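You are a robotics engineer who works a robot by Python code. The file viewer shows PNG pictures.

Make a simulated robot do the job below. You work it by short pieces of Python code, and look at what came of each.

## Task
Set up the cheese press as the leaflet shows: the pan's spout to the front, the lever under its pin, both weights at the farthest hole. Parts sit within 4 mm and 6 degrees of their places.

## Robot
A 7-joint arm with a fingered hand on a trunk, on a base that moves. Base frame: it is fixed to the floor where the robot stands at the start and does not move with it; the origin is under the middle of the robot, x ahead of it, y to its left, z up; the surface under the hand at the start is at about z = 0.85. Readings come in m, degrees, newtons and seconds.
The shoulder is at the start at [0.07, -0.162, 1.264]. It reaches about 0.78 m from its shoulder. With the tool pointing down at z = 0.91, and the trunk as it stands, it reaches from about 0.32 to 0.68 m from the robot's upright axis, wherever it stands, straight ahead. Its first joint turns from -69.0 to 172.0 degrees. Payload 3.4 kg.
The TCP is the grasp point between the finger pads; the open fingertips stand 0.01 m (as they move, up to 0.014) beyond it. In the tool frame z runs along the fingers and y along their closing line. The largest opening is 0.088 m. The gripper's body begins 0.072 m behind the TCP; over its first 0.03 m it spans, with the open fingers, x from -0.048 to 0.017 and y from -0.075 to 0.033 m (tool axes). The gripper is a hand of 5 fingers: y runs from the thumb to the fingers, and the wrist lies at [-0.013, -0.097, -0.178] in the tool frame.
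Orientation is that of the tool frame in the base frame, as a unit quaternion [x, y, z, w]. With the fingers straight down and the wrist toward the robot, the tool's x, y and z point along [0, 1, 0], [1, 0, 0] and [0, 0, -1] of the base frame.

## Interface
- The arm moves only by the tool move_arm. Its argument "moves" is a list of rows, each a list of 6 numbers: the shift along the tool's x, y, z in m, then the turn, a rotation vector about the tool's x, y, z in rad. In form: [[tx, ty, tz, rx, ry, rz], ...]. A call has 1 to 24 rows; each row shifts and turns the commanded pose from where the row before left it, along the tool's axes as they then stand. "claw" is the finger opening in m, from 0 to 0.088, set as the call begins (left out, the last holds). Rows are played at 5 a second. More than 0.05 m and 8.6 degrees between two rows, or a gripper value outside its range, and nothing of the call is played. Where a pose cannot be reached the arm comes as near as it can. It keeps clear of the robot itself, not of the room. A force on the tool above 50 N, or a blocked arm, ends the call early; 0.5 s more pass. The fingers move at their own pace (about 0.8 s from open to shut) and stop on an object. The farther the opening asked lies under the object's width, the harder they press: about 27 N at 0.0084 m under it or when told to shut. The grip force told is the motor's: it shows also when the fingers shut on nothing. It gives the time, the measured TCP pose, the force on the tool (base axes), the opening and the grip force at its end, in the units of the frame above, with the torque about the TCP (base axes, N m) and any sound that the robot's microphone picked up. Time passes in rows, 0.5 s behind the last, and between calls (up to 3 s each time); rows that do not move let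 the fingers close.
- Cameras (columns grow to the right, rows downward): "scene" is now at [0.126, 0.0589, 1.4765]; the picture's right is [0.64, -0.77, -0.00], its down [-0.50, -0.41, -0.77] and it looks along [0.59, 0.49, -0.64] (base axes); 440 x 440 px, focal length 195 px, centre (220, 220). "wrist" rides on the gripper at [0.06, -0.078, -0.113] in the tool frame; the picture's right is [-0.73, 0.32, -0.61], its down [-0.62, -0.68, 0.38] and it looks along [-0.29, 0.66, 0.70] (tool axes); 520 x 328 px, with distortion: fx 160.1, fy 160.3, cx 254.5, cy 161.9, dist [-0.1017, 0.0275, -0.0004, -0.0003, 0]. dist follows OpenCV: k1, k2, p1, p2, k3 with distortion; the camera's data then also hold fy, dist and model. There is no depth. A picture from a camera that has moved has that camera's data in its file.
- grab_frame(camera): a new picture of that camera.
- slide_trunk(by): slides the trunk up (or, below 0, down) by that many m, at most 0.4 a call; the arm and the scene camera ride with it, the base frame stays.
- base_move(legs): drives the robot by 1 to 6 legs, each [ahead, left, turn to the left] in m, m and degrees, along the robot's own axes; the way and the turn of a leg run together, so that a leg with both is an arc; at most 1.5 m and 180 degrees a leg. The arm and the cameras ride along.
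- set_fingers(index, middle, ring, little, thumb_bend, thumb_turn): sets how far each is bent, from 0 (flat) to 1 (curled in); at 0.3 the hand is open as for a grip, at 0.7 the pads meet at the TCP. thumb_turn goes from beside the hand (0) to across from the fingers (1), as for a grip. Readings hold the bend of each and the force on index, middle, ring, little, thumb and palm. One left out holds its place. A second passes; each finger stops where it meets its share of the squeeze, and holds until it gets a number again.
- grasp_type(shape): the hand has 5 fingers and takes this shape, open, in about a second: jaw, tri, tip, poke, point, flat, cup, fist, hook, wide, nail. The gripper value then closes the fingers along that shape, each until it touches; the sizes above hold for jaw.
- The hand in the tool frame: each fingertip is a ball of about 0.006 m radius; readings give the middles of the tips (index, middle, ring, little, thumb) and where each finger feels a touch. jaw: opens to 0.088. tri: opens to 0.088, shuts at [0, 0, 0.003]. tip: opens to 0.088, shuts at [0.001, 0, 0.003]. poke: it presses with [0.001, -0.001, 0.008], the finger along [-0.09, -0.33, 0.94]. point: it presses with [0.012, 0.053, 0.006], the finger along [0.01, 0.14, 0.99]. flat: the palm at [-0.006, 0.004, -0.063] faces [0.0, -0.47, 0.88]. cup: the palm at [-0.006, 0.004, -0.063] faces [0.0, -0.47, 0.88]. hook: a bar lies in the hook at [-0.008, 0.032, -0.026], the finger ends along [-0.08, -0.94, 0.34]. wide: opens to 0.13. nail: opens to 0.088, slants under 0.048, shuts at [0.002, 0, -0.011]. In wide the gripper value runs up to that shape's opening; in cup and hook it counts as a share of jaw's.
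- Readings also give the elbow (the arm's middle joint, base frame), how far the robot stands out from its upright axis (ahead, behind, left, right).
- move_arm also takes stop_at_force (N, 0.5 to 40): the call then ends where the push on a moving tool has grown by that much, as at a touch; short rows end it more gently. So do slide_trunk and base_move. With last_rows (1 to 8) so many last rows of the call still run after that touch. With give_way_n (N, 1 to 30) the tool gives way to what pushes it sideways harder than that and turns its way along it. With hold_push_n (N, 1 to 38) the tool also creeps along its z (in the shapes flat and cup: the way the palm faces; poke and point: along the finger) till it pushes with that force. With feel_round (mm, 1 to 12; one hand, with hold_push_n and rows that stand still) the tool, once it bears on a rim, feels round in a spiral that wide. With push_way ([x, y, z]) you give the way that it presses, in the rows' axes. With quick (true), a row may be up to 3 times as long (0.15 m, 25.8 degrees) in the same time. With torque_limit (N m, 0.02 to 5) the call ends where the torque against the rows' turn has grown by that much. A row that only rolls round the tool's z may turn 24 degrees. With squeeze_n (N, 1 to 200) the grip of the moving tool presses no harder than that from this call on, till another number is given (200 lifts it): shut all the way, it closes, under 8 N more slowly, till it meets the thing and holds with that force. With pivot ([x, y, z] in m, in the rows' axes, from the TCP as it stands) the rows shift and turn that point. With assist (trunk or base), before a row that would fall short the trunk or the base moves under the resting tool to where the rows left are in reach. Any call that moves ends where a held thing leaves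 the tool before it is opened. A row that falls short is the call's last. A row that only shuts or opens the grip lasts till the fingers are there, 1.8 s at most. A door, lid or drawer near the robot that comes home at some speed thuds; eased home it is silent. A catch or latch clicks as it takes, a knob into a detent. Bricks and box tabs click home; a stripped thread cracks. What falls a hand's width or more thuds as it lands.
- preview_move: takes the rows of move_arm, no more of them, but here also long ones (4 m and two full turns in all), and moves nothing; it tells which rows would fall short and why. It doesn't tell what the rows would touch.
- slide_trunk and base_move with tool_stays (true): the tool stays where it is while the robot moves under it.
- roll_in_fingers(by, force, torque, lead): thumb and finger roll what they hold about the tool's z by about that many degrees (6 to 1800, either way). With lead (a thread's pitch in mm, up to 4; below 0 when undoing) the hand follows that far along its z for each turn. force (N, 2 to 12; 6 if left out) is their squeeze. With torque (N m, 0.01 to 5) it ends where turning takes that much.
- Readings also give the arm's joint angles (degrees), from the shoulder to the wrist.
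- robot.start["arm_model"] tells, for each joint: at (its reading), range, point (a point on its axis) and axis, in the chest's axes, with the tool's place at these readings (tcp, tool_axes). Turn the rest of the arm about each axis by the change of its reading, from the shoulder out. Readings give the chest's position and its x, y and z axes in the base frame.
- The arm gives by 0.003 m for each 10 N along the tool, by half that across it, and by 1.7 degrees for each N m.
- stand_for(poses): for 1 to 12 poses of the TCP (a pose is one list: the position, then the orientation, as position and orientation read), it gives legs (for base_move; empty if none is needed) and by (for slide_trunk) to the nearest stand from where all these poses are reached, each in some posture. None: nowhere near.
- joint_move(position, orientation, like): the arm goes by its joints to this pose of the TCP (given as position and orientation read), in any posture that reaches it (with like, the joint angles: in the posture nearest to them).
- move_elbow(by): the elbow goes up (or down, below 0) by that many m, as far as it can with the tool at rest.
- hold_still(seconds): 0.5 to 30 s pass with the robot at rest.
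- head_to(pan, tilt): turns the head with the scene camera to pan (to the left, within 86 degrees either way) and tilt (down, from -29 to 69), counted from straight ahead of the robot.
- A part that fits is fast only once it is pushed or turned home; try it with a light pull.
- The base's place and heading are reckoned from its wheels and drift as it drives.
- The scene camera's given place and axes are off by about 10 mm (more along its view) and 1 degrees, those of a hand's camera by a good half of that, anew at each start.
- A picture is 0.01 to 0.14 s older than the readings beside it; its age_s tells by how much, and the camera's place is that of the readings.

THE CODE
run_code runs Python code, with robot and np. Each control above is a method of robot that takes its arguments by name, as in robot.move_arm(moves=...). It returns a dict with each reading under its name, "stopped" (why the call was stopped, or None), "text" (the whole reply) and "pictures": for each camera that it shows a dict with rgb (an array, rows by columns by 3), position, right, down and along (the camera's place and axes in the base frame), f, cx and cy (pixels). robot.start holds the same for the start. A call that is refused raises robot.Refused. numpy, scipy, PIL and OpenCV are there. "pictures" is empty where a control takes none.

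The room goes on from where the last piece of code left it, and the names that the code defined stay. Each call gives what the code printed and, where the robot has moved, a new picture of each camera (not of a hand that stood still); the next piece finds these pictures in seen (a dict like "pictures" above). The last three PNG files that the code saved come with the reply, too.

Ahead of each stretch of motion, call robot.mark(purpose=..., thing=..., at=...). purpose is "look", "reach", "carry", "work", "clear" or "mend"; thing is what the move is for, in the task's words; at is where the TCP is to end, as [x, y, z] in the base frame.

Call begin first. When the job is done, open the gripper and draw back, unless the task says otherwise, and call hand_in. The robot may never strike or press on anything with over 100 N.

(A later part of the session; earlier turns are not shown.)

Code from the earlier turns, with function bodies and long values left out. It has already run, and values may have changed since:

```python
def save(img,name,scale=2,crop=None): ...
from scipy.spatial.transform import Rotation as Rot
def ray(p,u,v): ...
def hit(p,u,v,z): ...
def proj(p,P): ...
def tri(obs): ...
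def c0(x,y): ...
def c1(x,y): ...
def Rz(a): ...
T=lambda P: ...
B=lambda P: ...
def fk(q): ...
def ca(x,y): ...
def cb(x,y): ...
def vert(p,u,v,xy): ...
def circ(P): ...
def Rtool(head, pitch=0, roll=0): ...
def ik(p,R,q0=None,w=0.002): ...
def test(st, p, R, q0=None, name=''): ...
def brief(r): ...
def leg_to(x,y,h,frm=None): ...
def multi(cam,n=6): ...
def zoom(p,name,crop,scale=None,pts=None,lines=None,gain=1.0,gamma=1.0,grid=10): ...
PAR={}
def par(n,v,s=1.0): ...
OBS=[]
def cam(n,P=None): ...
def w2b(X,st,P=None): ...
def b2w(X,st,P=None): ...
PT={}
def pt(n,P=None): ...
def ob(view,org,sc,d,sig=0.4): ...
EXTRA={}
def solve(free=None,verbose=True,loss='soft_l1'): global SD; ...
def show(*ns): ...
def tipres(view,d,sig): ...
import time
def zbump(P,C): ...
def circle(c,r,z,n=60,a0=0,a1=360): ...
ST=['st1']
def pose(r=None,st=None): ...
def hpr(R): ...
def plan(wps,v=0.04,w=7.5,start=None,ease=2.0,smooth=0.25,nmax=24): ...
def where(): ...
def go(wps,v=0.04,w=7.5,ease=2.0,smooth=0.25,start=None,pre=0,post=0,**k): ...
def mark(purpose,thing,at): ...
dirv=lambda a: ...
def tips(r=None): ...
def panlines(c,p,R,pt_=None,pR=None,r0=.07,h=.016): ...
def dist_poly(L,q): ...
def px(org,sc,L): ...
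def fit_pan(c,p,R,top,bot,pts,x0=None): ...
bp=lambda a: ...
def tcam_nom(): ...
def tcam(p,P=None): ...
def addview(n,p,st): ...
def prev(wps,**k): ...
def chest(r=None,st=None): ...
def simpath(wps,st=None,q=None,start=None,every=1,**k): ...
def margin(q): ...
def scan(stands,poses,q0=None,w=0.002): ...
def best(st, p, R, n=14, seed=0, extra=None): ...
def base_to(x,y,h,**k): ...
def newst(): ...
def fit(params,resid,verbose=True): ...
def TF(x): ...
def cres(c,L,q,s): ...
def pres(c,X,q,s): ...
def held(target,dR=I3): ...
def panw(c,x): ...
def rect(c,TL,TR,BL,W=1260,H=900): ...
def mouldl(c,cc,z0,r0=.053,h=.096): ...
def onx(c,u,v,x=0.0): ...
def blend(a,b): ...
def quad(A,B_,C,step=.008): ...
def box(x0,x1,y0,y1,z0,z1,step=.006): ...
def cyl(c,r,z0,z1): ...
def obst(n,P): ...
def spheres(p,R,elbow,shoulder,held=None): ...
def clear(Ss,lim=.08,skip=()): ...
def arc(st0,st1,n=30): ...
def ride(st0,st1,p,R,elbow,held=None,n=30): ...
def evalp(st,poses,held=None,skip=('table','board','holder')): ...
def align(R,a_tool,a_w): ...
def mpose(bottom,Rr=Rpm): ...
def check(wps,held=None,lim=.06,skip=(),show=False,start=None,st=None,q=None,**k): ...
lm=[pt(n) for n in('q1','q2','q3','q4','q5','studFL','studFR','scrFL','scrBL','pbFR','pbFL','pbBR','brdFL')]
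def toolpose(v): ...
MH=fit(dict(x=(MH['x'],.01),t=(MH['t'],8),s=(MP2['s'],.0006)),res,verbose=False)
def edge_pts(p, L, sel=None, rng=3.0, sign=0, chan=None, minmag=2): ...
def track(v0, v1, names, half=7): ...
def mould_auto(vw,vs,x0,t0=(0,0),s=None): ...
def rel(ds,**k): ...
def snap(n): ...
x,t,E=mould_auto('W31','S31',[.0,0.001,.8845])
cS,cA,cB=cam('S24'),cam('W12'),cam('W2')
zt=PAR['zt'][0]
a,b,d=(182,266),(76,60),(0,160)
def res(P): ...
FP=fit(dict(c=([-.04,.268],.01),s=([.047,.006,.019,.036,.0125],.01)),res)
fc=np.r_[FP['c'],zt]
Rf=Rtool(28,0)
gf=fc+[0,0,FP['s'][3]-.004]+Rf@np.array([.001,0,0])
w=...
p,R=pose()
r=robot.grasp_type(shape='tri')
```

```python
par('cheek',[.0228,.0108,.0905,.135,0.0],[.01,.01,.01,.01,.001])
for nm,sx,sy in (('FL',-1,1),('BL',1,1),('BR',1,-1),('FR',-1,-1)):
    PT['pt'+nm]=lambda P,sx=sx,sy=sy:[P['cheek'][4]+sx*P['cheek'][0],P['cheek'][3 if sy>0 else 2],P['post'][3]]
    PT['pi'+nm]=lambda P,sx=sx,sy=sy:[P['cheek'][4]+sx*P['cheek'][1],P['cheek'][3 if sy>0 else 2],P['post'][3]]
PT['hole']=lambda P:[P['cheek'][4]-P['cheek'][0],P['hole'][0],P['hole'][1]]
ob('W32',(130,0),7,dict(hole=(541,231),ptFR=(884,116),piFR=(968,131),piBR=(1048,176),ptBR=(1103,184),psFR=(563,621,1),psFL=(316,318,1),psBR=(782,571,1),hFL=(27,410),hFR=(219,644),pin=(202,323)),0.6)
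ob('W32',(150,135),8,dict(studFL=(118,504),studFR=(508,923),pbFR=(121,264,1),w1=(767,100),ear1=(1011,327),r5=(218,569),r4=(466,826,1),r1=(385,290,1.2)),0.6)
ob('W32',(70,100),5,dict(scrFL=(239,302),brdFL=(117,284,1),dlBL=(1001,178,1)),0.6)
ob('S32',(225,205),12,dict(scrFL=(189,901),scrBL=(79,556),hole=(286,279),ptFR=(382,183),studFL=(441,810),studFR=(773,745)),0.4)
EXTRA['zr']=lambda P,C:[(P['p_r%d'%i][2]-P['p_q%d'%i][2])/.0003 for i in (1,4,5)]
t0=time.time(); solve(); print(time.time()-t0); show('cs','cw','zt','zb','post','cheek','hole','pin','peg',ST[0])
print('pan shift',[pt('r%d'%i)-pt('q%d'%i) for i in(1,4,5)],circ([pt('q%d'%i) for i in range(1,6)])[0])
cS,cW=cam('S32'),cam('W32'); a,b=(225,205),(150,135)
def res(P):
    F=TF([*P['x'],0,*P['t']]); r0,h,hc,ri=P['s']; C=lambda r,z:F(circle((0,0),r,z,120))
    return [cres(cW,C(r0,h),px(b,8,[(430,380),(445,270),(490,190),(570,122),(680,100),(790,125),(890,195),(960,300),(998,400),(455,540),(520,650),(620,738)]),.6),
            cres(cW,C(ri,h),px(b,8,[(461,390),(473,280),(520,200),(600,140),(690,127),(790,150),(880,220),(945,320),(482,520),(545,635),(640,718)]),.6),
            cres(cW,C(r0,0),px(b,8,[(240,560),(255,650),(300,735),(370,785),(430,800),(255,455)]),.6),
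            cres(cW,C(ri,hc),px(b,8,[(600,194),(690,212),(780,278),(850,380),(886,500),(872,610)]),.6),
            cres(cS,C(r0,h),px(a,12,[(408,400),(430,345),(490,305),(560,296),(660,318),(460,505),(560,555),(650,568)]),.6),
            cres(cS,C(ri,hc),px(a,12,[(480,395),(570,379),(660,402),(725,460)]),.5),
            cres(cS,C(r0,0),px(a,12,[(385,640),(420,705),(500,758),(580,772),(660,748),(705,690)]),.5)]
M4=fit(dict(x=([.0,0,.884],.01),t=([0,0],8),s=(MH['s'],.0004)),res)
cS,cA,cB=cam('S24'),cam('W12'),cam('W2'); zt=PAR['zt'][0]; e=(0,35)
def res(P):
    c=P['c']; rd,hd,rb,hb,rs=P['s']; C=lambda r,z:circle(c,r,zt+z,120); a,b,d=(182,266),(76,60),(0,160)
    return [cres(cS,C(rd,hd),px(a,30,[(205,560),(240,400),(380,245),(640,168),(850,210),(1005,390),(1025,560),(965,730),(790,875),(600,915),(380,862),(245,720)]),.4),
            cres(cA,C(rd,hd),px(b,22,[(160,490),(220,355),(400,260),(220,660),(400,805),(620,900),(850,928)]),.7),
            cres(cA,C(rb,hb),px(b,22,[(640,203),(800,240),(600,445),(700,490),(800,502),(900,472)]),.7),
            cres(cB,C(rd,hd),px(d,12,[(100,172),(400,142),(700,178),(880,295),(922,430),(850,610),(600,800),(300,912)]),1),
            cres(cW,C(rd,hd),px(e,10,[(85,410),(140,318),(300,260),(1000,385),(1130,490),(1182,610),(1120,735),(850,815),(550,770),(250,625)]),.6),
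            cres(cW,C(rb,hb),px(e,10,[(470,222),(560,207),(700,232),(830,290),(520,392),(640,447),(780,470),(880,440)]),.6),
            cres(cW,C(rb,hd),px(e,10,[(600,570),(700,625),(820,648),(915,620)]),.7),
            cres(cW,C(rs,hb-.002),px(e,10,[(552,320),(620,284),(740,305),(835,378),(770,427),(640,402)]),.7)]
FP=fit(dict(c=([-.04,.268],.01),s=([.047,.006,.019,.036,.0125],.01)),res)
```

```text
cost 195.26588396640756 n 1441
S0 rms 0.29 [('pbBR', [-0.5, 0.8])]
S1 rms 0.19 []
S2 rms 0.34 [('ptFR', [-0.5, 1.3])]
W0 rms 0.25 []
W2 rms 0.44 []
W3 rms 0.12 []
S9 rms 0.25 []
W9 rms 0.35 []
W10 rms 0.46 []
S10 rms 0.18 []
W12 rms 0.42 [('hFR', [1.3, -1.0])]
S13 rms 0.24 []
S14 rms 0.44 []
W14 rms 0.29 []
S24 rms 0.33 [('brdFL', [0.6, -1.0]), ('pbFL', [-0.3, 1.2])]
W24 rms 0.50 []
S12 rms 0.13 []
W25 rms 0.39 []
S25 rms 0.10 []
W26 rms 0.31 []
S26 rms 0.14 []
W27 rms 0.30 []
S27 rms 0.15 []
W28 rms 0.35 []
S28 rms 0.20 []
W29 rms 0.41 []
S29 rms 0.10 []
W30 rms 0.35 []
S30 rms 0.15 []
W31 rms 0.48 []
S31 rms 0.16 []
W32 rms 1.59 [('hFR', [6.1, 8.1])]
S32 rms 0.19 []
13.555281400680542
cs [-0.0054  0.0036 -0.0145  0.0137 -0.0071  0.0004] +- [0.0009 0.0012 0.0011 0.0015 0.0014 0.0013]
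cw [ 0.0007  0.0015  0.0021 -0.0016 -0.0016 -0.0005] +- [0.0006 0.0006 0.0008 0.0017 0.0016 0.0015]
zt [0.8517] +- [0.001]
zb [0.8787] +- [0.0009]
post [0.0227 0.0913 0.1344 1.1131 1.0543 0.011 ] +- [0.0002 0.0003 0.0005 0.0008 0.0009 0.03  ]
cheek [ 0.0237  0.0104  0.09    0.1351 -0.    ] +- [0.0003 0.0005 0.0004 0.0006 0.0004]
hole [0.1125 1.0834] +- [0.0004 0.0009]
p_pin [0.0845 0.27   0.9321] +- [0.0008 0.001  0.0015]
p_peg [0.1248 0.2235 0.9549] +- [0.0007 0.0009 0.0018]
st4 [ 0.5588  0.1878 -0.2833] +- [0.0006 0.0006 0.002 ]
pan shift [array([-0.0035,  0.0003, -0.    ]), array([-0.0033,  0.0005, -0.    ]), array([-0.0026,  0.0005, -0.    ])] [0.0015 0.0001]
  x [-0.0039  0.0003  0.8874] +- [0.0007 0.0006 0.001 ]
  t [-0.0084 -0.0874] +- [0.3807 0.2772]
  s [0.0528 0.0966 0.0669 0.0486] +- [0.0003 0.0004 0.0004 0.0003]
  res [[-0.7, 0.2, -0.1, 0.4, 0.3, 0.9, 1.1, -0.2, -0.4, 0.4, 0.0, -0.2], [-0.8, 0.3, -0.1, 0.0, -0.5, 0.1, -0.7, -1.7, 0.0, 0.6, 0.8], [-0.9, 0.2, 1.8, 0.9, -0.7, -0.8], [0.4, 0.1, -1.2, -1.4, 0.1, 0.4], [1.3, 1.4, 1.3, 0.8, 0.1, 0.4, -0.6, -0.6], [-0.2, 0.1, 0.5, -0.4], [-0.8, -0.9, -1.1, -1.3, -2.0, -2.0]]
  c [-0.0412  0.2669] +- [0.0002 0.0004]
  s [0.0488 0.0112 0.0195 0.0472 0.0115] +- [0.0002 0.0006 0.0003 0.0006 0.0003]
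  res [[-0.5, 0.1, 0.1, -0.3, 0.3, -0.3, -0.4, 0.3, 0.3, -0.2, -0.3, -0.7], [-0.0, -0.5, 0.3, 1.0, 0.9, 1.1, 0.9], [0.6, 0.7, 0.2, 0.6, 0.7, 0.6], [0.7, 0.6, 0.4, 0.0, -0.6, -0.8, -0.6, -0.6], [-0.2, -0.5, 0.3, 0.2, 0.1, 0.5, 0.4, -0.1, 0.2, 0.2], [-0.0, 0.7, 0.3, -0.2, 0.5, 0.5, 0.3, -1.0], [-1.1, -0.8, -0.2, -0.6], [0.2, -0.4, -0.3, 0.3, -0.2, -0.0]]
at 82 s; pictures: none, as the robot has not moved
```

```python
OBS[:]=[o for o in OBS if not(o[0]=='W32' and o[1]=='hFR')]
solve(free=['v_W32'],verbose=False)
cS,cW=cam('S32'),cam('W32'); a,b=(225,205),(150,135)
def resM(P):
    F=TF([*P['x'],0,*P['t']]); r0,h,hc,ri=P['s']; C=lambda r,z:F(circle((0,0),r,z,120))
    return [cres(cW,C(r0,h),px(b,8,[(430,380),(445,270),(490,190),(570,122),(680,100),(790,125),(890,195),(960,300),(998,400),(455,540),(520,650),(620,738)]),.6),
            cres(cW,C(ri,h),px(b,8,[(461,390),(473,280),(520,200),(600,140),(690,127),(790,150),(880,220),(945,320),(482,520),(545,635),(640,718)]),.6),
            cres(cW,C(r0,0),px(b,8,[(240,560),(255,650),(300,735),(370,785),(430,800),(255,455)]),.6),
            cres(cW,C(ri,hc),px(b,8,[(600,194),(690,212),(780,278),(850,380),(886,500),(872,610)]),.6),
            cres(cS,C(r0,h),px(a,12,[(408,400),(430,345),(490,305),(560,296),(660,318),(460,505),(560,555),(650,568)]),.6),
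            cres(cS,C(ri,hc),px(a,12,[(480,395),(570,379),(660,402),(725,460)]),.5),
            cres(cS,C(r0,0),px(a,12,[(385,640),(420,705),(500,758),(580,772),(660,748),(705,690)]),.5)]
M5=fit(dict(x=([.0,0,.8847],[.01,.01,.0003]),t=([0,0],.1),s=(MH['s'],.0006)),resM)
fc=np.r_[FP['c'],zt]; Rf=Rtool(28,0); gf=fc+[0,0,.047-.012]+Rf@np.array([.001,0,0])
w=[((-.11,.04,1.03),Rtool(18,0)),((-.13,.17,1.0),Rtool(26,-3)),(gf+[-.015,-.005,.07],Rf),(gf+[0,0,.03],Rf)]
prev(w+[(gf,Rf)]); check(w+[(gf,Rf)],skip=('table',))
```

```text
x [-0.0026 -0.      0.8849] +- [0.0004 0.0003 0.0003]
  t [-0.0028 -0.0077] +- [0.0968 0.0946]
  s [0.0533 0.097  0.0669 0.0491] +- [0.0003 0.0005 0.0005 0.0003]
  res [[-0.6, 0.2, -0.0, 0.5, 0.5, 1.1, 1.3, -0.0, -0.1, 0.4, 0.2, -0.0], [-0.7, 0.3, -0.1, 0.1, -0.4, 0.3, -0.5, -1.5, 0.1, 0.7, 1.0], [-0.7, 0.5, 2.0, 1.1, -0.6, -0.7], [0.5, 0.3, -1.0, -1.2, 0.3, 0.5], [0.8, 1.2, 1.2, 0.8, 0.2, -0.1, -1.0, -0.9], [-0.3, 0.3, 0.7, -0.1], [-1.3, -1.4, -1.5, -1.7, -2.3, -2.0]]
13 rows: every row is in reach
clear {'post': (0.03, 'step', 4, 'sphere', 3), 'mould': (0.06, 'step', 2, 'sphere', 2), 'pin': (0.049, 'step', 11, 'sphere', 3), 'holder': (0.045, 'step', 12, 'sphere', 3)} end q [  56.   54.  -89.  110. -154.   53. -113.] elbow [-0.19 -0.02  1.15]
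at 84 s; pictures: scene, wrist
```

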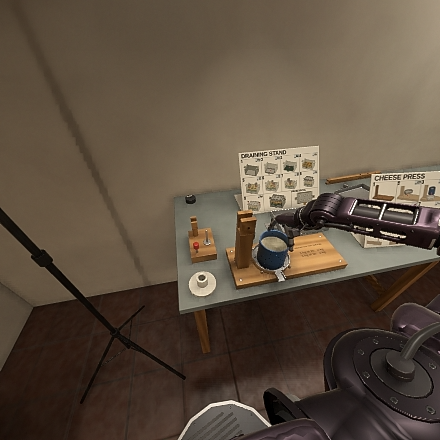

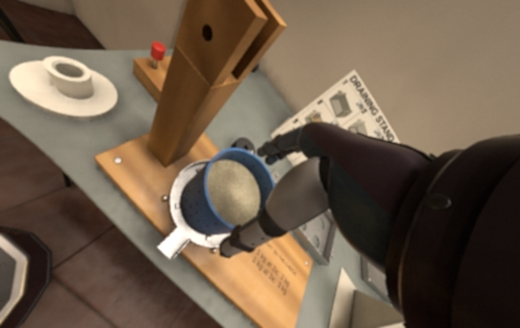

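```python
mark("reach","follower",gf)
r=go(w,claw=0.06)
snap(33)
def foll(c,x,t=(0,0)):
    F=TF([*x,0,*t]); rd,hd,rb,hb,rs=FP['s']
    return [proj(c,F(circle((0,0),rr,z))) for rr,z in((rd,hd),(rb,hd),(rb,hb),(rs,hb))]
zoom(cam('W33'),'a.png',(160,130,310,280),lines=foll(cam('W33'),fc),pts=proj(cam('W33'),tips()))
```

```text
stopped: None | time 86.8 | position [0.5957, 0.4569, 0.9149] | force [-0.5, 0.1, -0.5] | wrist_torque [-0.02, 0.01, 0.0] | width 0.0572 | grip_force 0.0 | finger forces [0.0, 0.0, 0.0, 0.1, 0.0, 0.0] | joint angles [61.4, 55.1, -90.2, 113.6, -149.6, 56.1, -113.4] | elbow [0.3678, 0.216, 1.1725] | robot x, y, heading [0.1092, 0.6058, 2.1] | trunk travel left (down, up) [-0.754, 0.186]
   extra: {"joints allow a turn about the tool's z of": [30.0, -30.0]}
  at [-0.0397  0.2687  0.9149] head/pitch/roll [28.  -0.3 -0.1]
a.png origin 160 130 scale 7
at 87 s; pictures: scene, wrist, a.png
```

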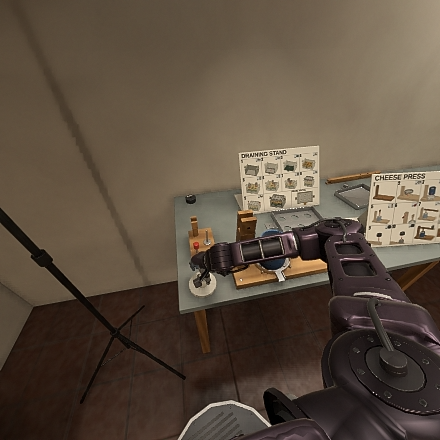

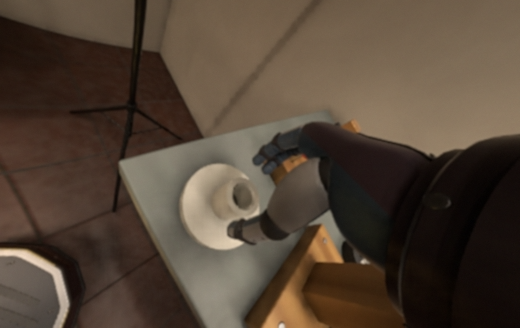

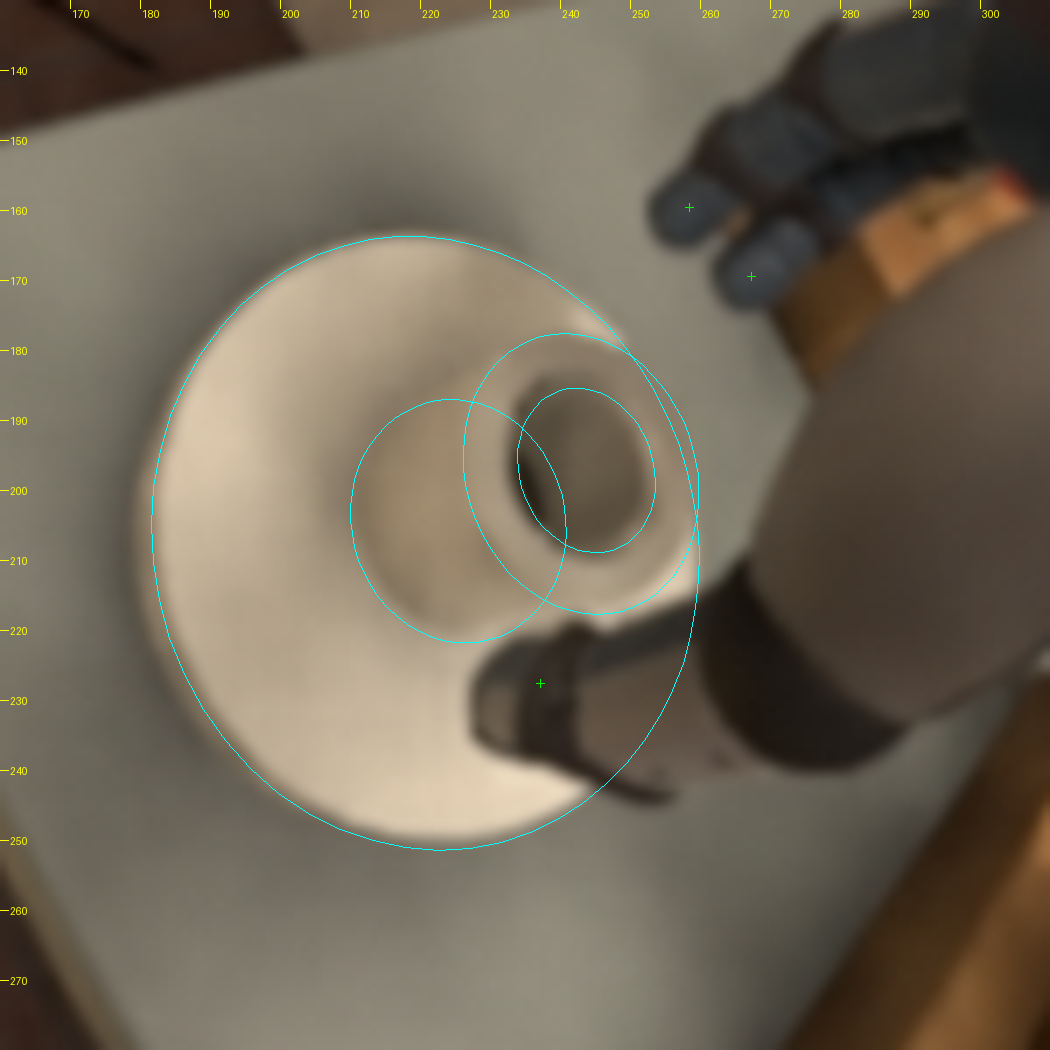

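```python
r=go([(gf+[0,.0005,0],Rf)],v=.015,ease=1)
r=robot.move_arm(moves=[[0]*6]*2,claw=0.02); brief(r); print(r['fingertips'])
W34=multi('wrist'); addview('W34',W34,ST[0])
zoom(cam('W34'),'a.png',(170,120,320,270),lines=foll(cam('W34'),fc),pts=proj(cam('W34'),tips()))
```

```text
stopped: None | time 88.1 | position [0.5928, 0.4581, 0.8864] | force [0.1, 0.7, 0.3] | wrist_torque [0.0, 0.03, 0.03] | width 0.0572 | grip_force 0.0 | finger forces [0.1, 0.0, 0.0, 0.0, 0.1, 0.0] | joint angles [57.6, 54.0, -90.6, 110.4, -153.9, 52.8, -111.6] | elbow [0.3658, 0.2192, 1.1554] | robot x, y, heading [0.1092, 0.6058, 2.1] | trunk travel left (down, up) [-0.754, 0.186]
   extra: {"joints allow a turn about the tool's z of": [30.0, -40.0]}
  at [-0.0429  0.269   0.8864] head/pitch/roll [28.   0.1  0.2]
stopped: None | time 89.6 | position [0.5927, 0.4585, 0.8863] | force [0.5, 0.1, -0.6] | wrist_torque [-0.03, 0.02, -0.01] | width 0.0262 | grip_force 23.4 | finger forces [9.9, 12.9, 0.0, 0.1, 23.9, 0.0] | joint angles [57.6, 53.9, -90.6, 110.4, -153.9, 52.8, -111.6] | elbow [0.3691, 0.2224, 1.1572] | robot x, y, heading [0.1092, 0.6058, 2.1] | trunk travel left (down, up) [-0.754, 0.186]
   extra: {'mean force': [0.09, 0.03, 0.06], 'touch': [[0.0061, 0.0167, 0.0029], [-0.0073, 0.0182, 0.0031], None, None, [-0.0004, -0.0167, 0.0022]], "joints allow a turn about the tool's z of": [30.0, -40.0]}
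[[0.0085, 0.0196, 0.003], [-0.0074, 0.0209, 0.0028], [-0.0209, -0.0058, -0.0515], [-0.0301, -0.0065, -0.0572], [0.0004, -0.0211, 0.0013]]
a.png origin 170 120 scale 7
at 90 s; pictures: scene, wrist, a.png
```

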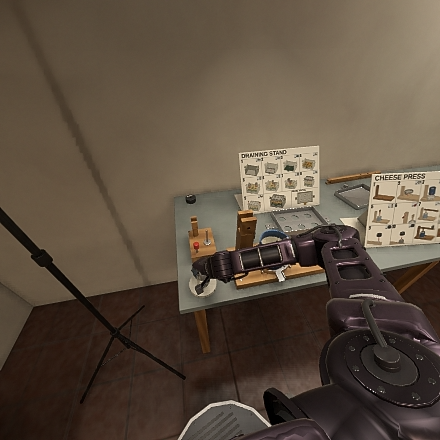

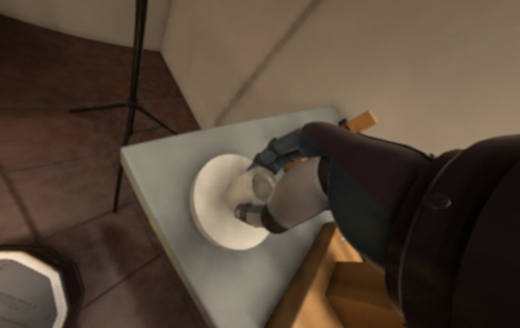

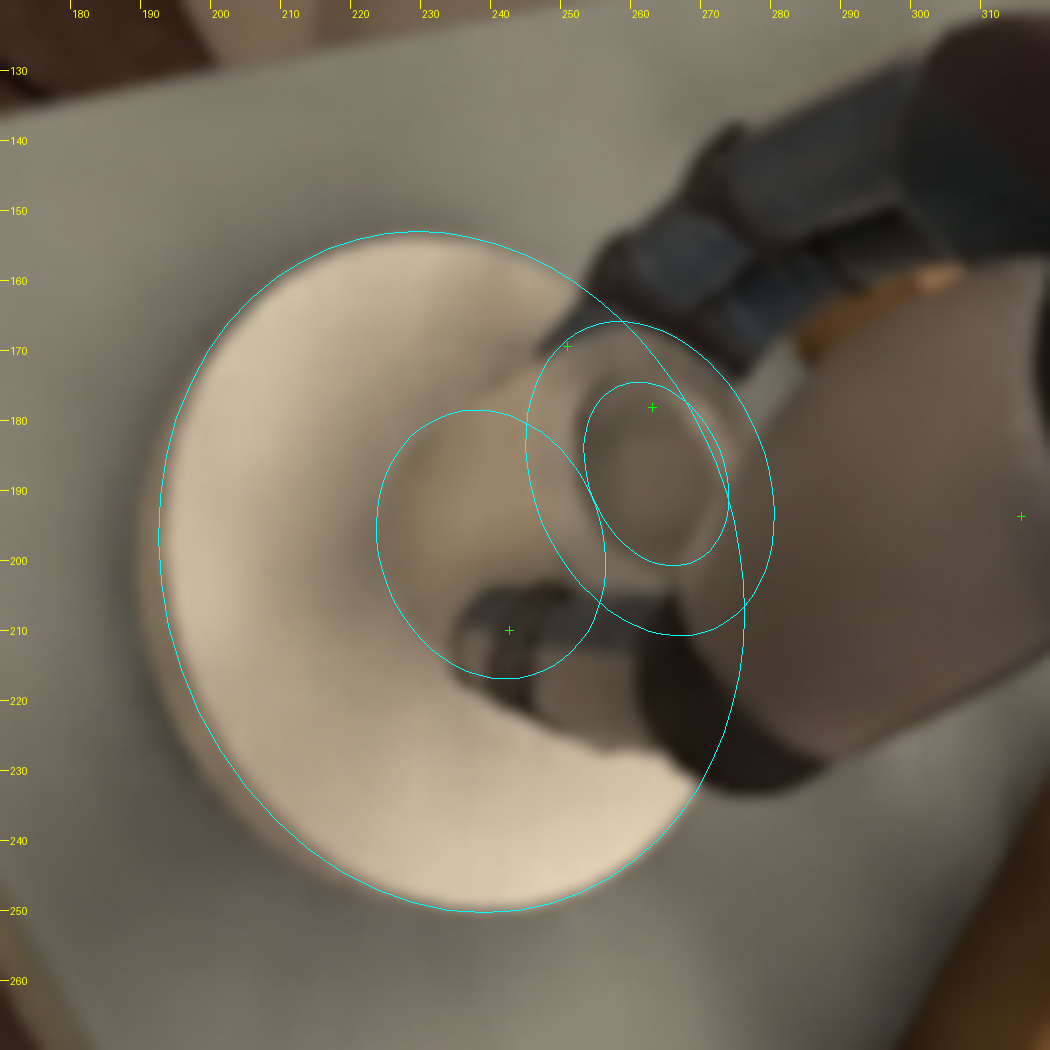

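```python
pF,RF=toolpose('W34'); f_t=RF.T@(fc-pF); print(f_t)
HF=np.c_[circle((0,0),.048,.03,16),np.full(16,.005)]
Rpf=Rtool(14,0); MC=np.array([-.0028,0.0002])
hov=np.r_[MC,.9815+.011]-Rpf@f_t
p,R=pose()
w=[(p+[-.005,0,.05],None,.03),((-.12,.19,1.01),Rtool(25,-2)),((-.115,.06,1.045),Rtool(18,0)),(hov+[-.02,0,.014],Rpf),(hov,Rpf,.02)]
prev(w); check(w,HF,skip=('table',))
mark("carry","follower",hov+[0,0,-.04])
r=go(w)
snap(35)
p,R=pose(); fb=p+R@f_t; print(fb)
zoom(cam('W35'),'a.png',(90,110,320,290),lines=foll(cam('W35'),fb)+mouldl(cam('W35'),MC,.8847,.0528,.0968),pts=proj(cam('W35'),lm))
zoom(cam('S35'),'b.png',(235,205,305,285),lines=foll(cam('S35'),fb)+mouldl(cam('S35'),MC,.8847,.0528,.0968))
```

```text
[-0.0016  0.      0.0336]
14 rows: every row is in reach
clear {'pin': (0.051, 'step', 0, 'sphere', 3), 'holder': (0.051, 'step', 0, 'sphere', 32), 'post': (0.024, 'step', 10, 'sphere', 29), 'mould': (0.009, 'step', 13, 'sphere', 39)} end q [  67.   93.  -81.  107. -110.   42. -152.] elbow [-0.32 -0.15  1.27]
stopped: None | time 92.9 | position [0.5567, 0.1871, 1.0279] | force [-0.4, -0.7, -1.0] | wrist_torque [-0.02, -0.01, -0.01] | width 0.0262 | grip_force 20.1 | finger forces [7.7, 9.6, 0.0, 0.0, 16.9, 0.0] | joint angles [62.9, 93.6, -76.7, 107.8, -110.0, 42.2, -152.1] | elbow [0.2053, 0.1393, 1.2702] | robot x, y, heading [0.1092, 0.6058, 2.0] | trunk travel left (down, up) [-0.754, 0.186]
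   extra: {'touch': [[0.0051, 0.017, 0.002], [-0.0078, 0.0182, 0.0031], None, None, [-0.0013, -0.0175, 0.0023]], "joints allow a turn about the tool's z of": [50.0, -10.0]}
  at [-0.0018 -0.0013  1.0279] head/pitch/roll [14.1  0.1 -0.2]
[-0.0013 -0.0029  0.9943]
a.png origin 90 110 scale 5
b.png origin 235 205 scale 13
at 93 s; pictures: scene, wrist, a.png, b.png
```

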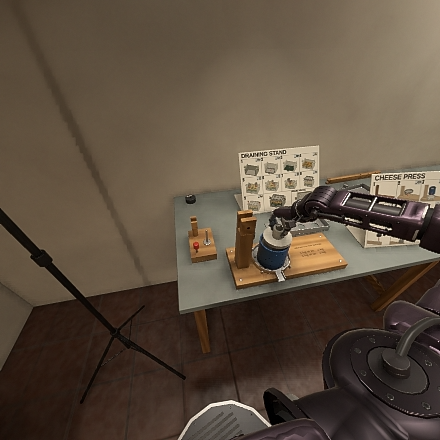

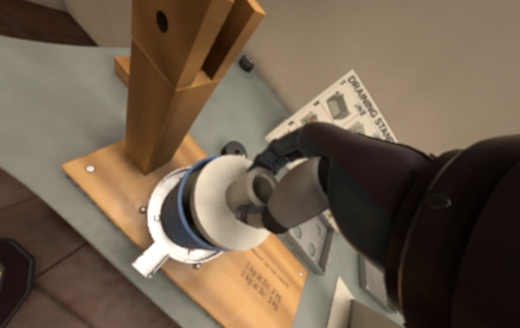

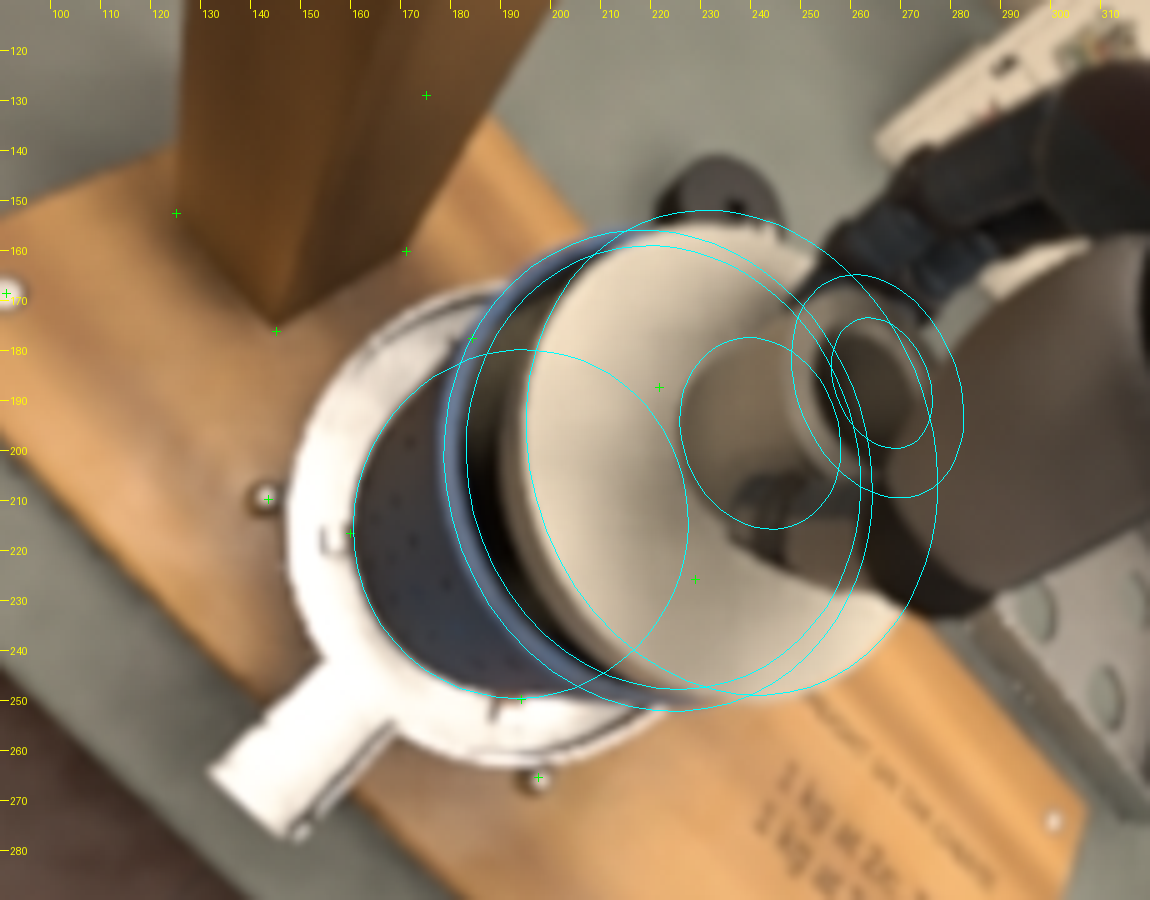

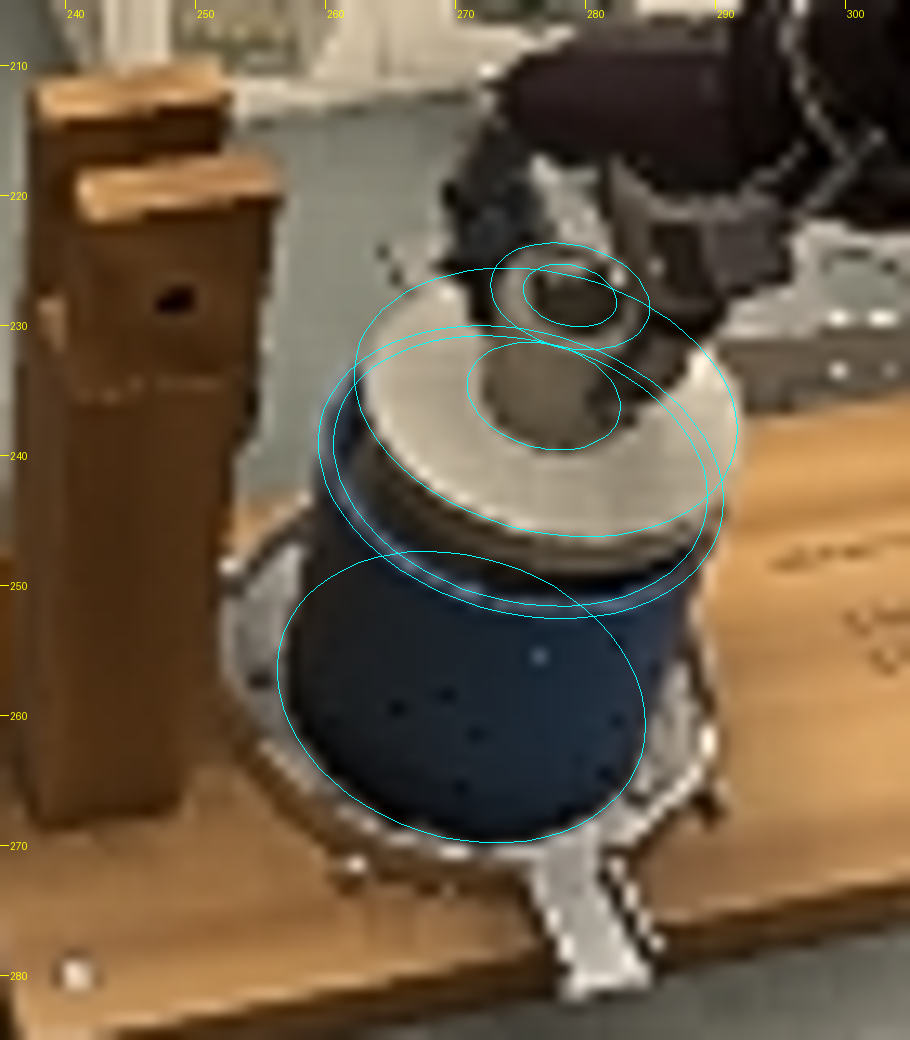

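```python
ob('W35',(90,110),5,dict(studFL=(264,498),studFR=(535,780),pbFR=(273,326,1),scrBR=(1053,821),w1=(736,209),r5=(337,541),dlBL=(874,137,1),brdBR=(1089,808,1)),0.6)
zoom(cam('W35'),'a.png',(165,140,300,270),gamma=.8)
zoom(cam('S35'),'b.png',(252,215,300,262),gamma=.8)
zoom(cam('W35'),'c.png',(50,0,280,190),gamma=.8)
```

```text
a.png origin 165 140 scale 8
b.png origin 252 215 scale 23
c.png origin 50 0 scale 5
at 93 s; pictures: a.png, b.png, c.png
```

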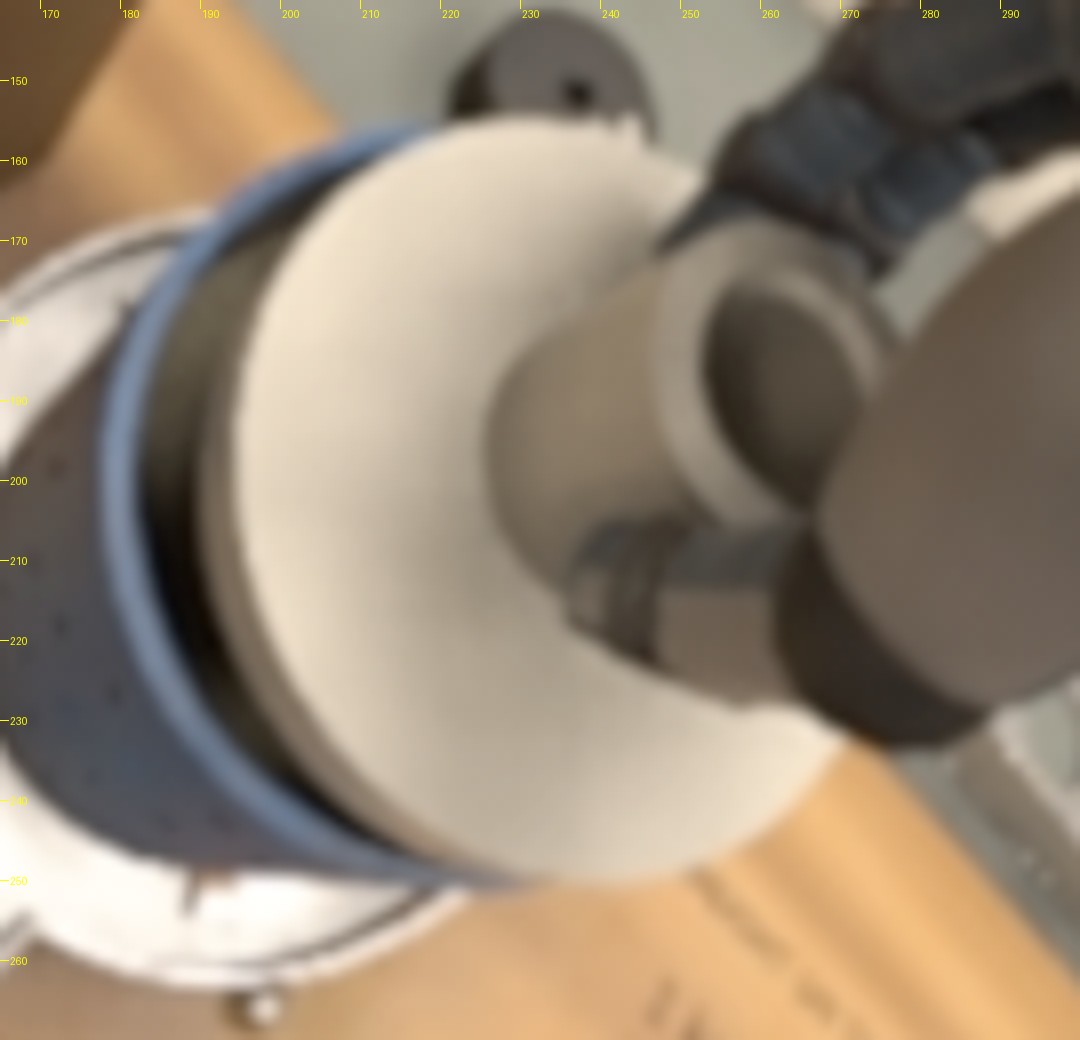

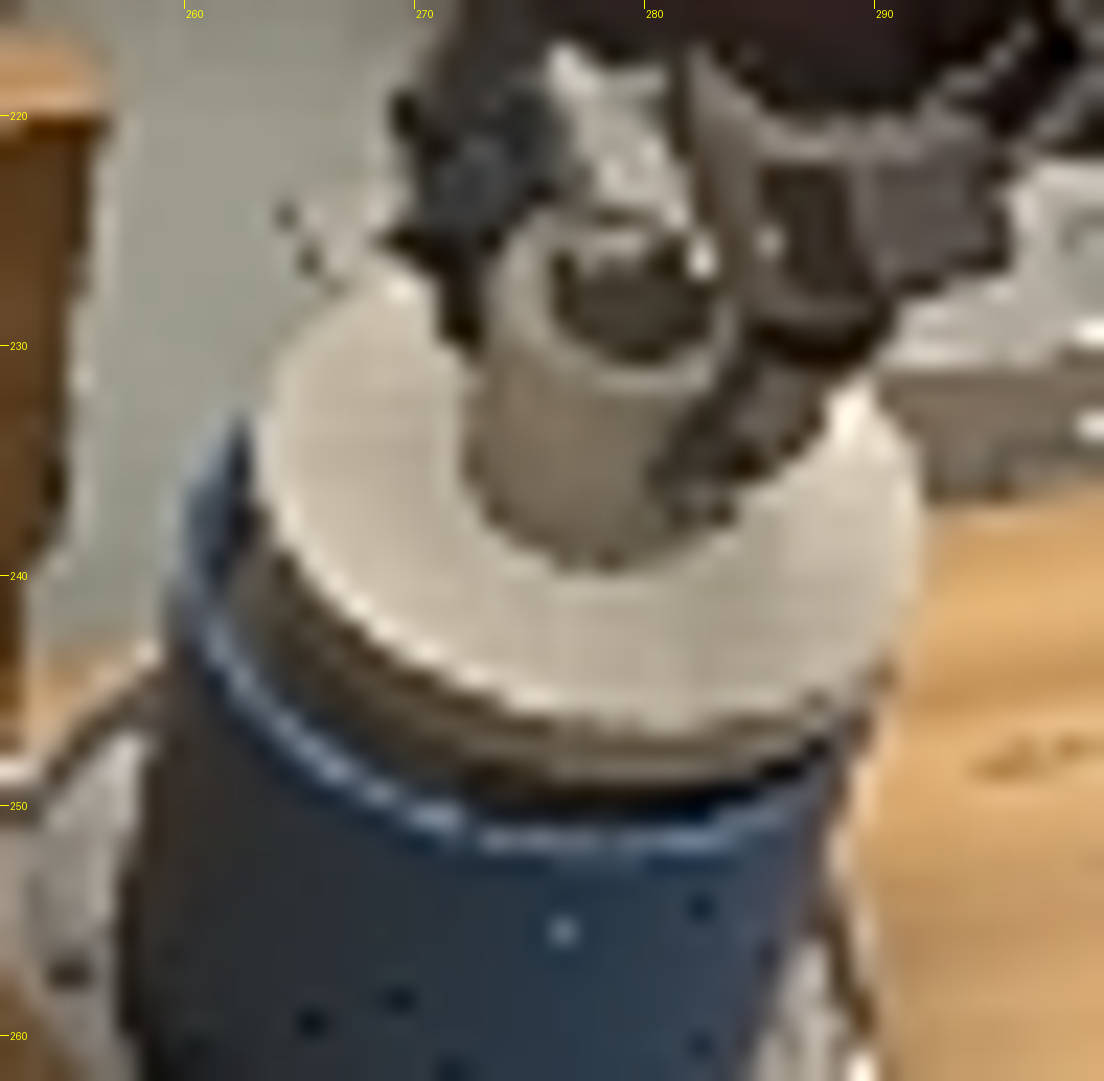

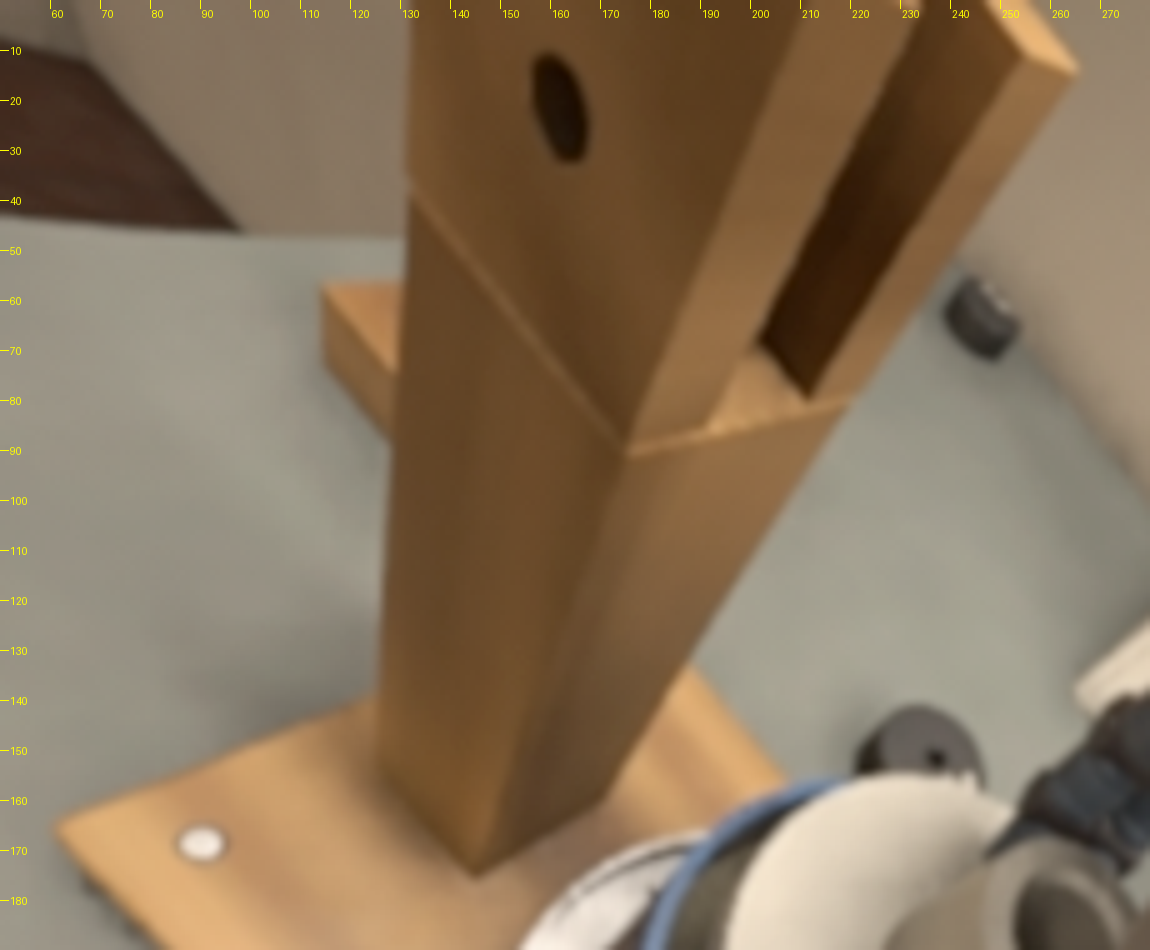

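```python
ob('W35',(50,0),5,dict(hole=(560,108),ptBR=(1082,72),piBR=(1024,57),psFR=(624,457,1),psBR=(853,404,1),scrFL=(202,843),brdFL=(51,827,1),hFL=(320,285),w2=(985,303,1.2)),0.6)
ob('S35',(235,205),13,dict(hole=(175,300),ptFR=(281,195),scrFL=(76,974)),0.4)
solve(free=['cs','cw',ST[0],'v_W35','v_S35','v_W32','v_S32','hole','cheek','post'],verbose=False); show('hole','cheek','post')
cS,cW=cam('S35'),cam('W35'); a,b=(252,215),(165,140)
def res(P):
    F=TF([*P['x'],0,*P['t']]); rd,hd,rb,hb,rs=P['s']; C=lambda r,z:F(circle((0,0),r,z,120)); M=lambda r,z:circle(P['m'][:2],r,P['m'][2]+z,120)
    return [cres(cW,C(rd,hd),px(b,8,[(233,450),(245,320),(295,210),(390,142),(520,115),(690,172),(255,590),(330,740),(450,845),(600,884),(740,850),(835,760)]),.6),
            cres(cW,C(rd-P['ch'],0),px(b,8,[(193,490),(203,590),(250,700),(330,790)]),.8),
            cres(cW,C(rb,hd),px(b,8,[(482,450),(497,385),(505,535),(545,590)]),.8),
            cres(cW,C(rb,hb),px(b,8,[(650,350),(662,275),(670,440),(710,510),(760,219)]),.8),
            cres(cW,M(.0528,.0968),px(b,8,[(99,470),(112,350),(165,255),(250,175),(380,125),(115,600),(165,720),(260,825)]),.6),
            cres(cW,M(.0488,.0968),px(b,8,[(136,470),(148,360),(195,265),(270,195),(150,590),(200,705),(290,805),(370,850)]),.6),
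            cres(cW,M(.0528,0),px(b,8,[(10,760),(70,825),(150,862)]),.7),
            cres(cS,C(rd,hd),px(a,23,[(252,440),(285,335),(300,570),(420,672),(580,722),(720,722),(860,670),(925,540),(905,440)]),.4),
            cres(cS,C(rb,hd),px(a,23,[(480,505),(560,562),(640,568)]),.5),
            cres(cS,M(.0508,.0968),px(a,23,[(195,500),(185,590),(245,690),(335,770),(440,818),(600,842),(700,838),(790,808)]),.4)]
F2=fit(dict(x=(fb,.01),t=([0,0],6),s=(FP['s'],.0008),ch=(0.0005,.001),m=([*MC,.8847],[.003,.003,.0005])),res); print(toolpose('W35')[0],pose()[0])
```

```text
hole [0.1127 1.0835] +- [0.0003 0.0004]
cheek [ 0.0237  0.0101  0.0902  0.1352 -0.0002] +- [0.0003 0.0004 0.0003 0.0005 0.0003]
post [0.0227 0.0913 0.1345 1.1131 1.0543 0.011 ] +- [0.0002 0.0002 0.0004 0.0003 0.0004 0.03  ]
  x [-0.0025 -0.0042  0.9929] +- [0.0008 0.0004 0.0013]
  t [-0.8499  1.3261] +- [0.6766 0.8772]
  s [0.0488 0.0119 0.0191 0.0466 0.0115] +- [0.0004 0.0007 0.0004 0.0007 0.0008]
  ch 0.0 +- 0.0005
  m [-0.0029  0.0009  0.8852] +- [0.0002 0.0002 0.0005]
  res [[-0.8, 0.9, 2.4, 0.4, -0.5, -0.8, -0.8, -0.1, -0.1, -0.7, -0.1, 0.3], [0.0, 0.7, 0.4, -0.8], [-0.3, -0.8, -0.2, 0.6], [-0.1, 0.1, 0.1, 0.8, -0.2], [-0.5, 1.2, 0.4, -0.0, 0.3, -0.6, 0.2, 0.3], [-0.8, 0.5, 0.8, 0.4, -0.5, 0.2, 1.2, 1.7], [-1.1, -0.6, -0.8], [-0.8, 0.6, -0.6, 0.2, 0.2, 0.2, 0.6, -0.1, 0.8], [-1.2, -0.3, -0.0], [-0.3, 0.1, -1.0, -0.9, -1.2, -1.4, -0.4, 0.5]]
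[-0.0028 -0.0016  1.0273] [-0.0018 -0.0013  1.0279]
at 93 s; pictures: none, as the robot has not moved
```

```python
p,R=pose(); fb=F2['x']; dR=Rot.from_rotvec(np.radians([.6,-.8,0])).as_matrix()
d=np.array([-.0004,.0046,0])
def heldp(dz): return (fb+d+[0,0,dz]+dR@(p-fb),dR@R)
r=go([heldp(-.005),heldp(-.044)],v=.006,ease=1,smooth=.05,stop_at_force=3.5)
snap(36); p,R=pose(); print('follower bottom z',p[2]-.0344)
zoom(cam('W36'),'a.png',(140,110,310,280),lines=mouldl(cam('W36'),F2['m'],.8847,.0528,.0968),pts=proj(cam('W36'),lm))
```

```text
stopped: stopped in row 9: the force on the tool changed by as much as was asked; the commanded pose now lies on the row's line, as far along as the tool got | time 95.4 | position [0.5551, 0.1926, 0.9913] | force [-0.3, -0.4, -0.5] | wrist_torque [-0.04, 0.08, 0.01] | width 0.0263 | grip_force 19.0 | finger forces [7.9, 9.6, 0.1, 0.0, 18.0, 0.0] | joint angles [59.0, 91.7, -80.0, 106.8, -117.1, 35.5, -145.9] | elbow [0.211, 0.1379, 1.2619] | robot x, y, heading [0.1092, 0.6058, 2.1] | trunk travel left (down, up) [-0.753, 0.187]
   extra: {'touch': [[0.0057, 0.0175, 0.0032], [-0.0069, 0.0177, 0.0029], None, None, [-0.0005, -0.0167, 0.0017]], "joints allow a turn about the tool's z of": [60.0, 0.0], 'stopped in row 9': "the force on the tool changed by as much as was asked; the commanded pose now lies on the row's line, as far along as the tool got"}
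  at [-0.0048  0.0035  0.9913] head/pitch/roll [14.1  0.8  0. ]
follower bottom z 0.9569
a.png origin 140 110 scale 6
at 95 s; pictures: scene, wrist, a.png
```

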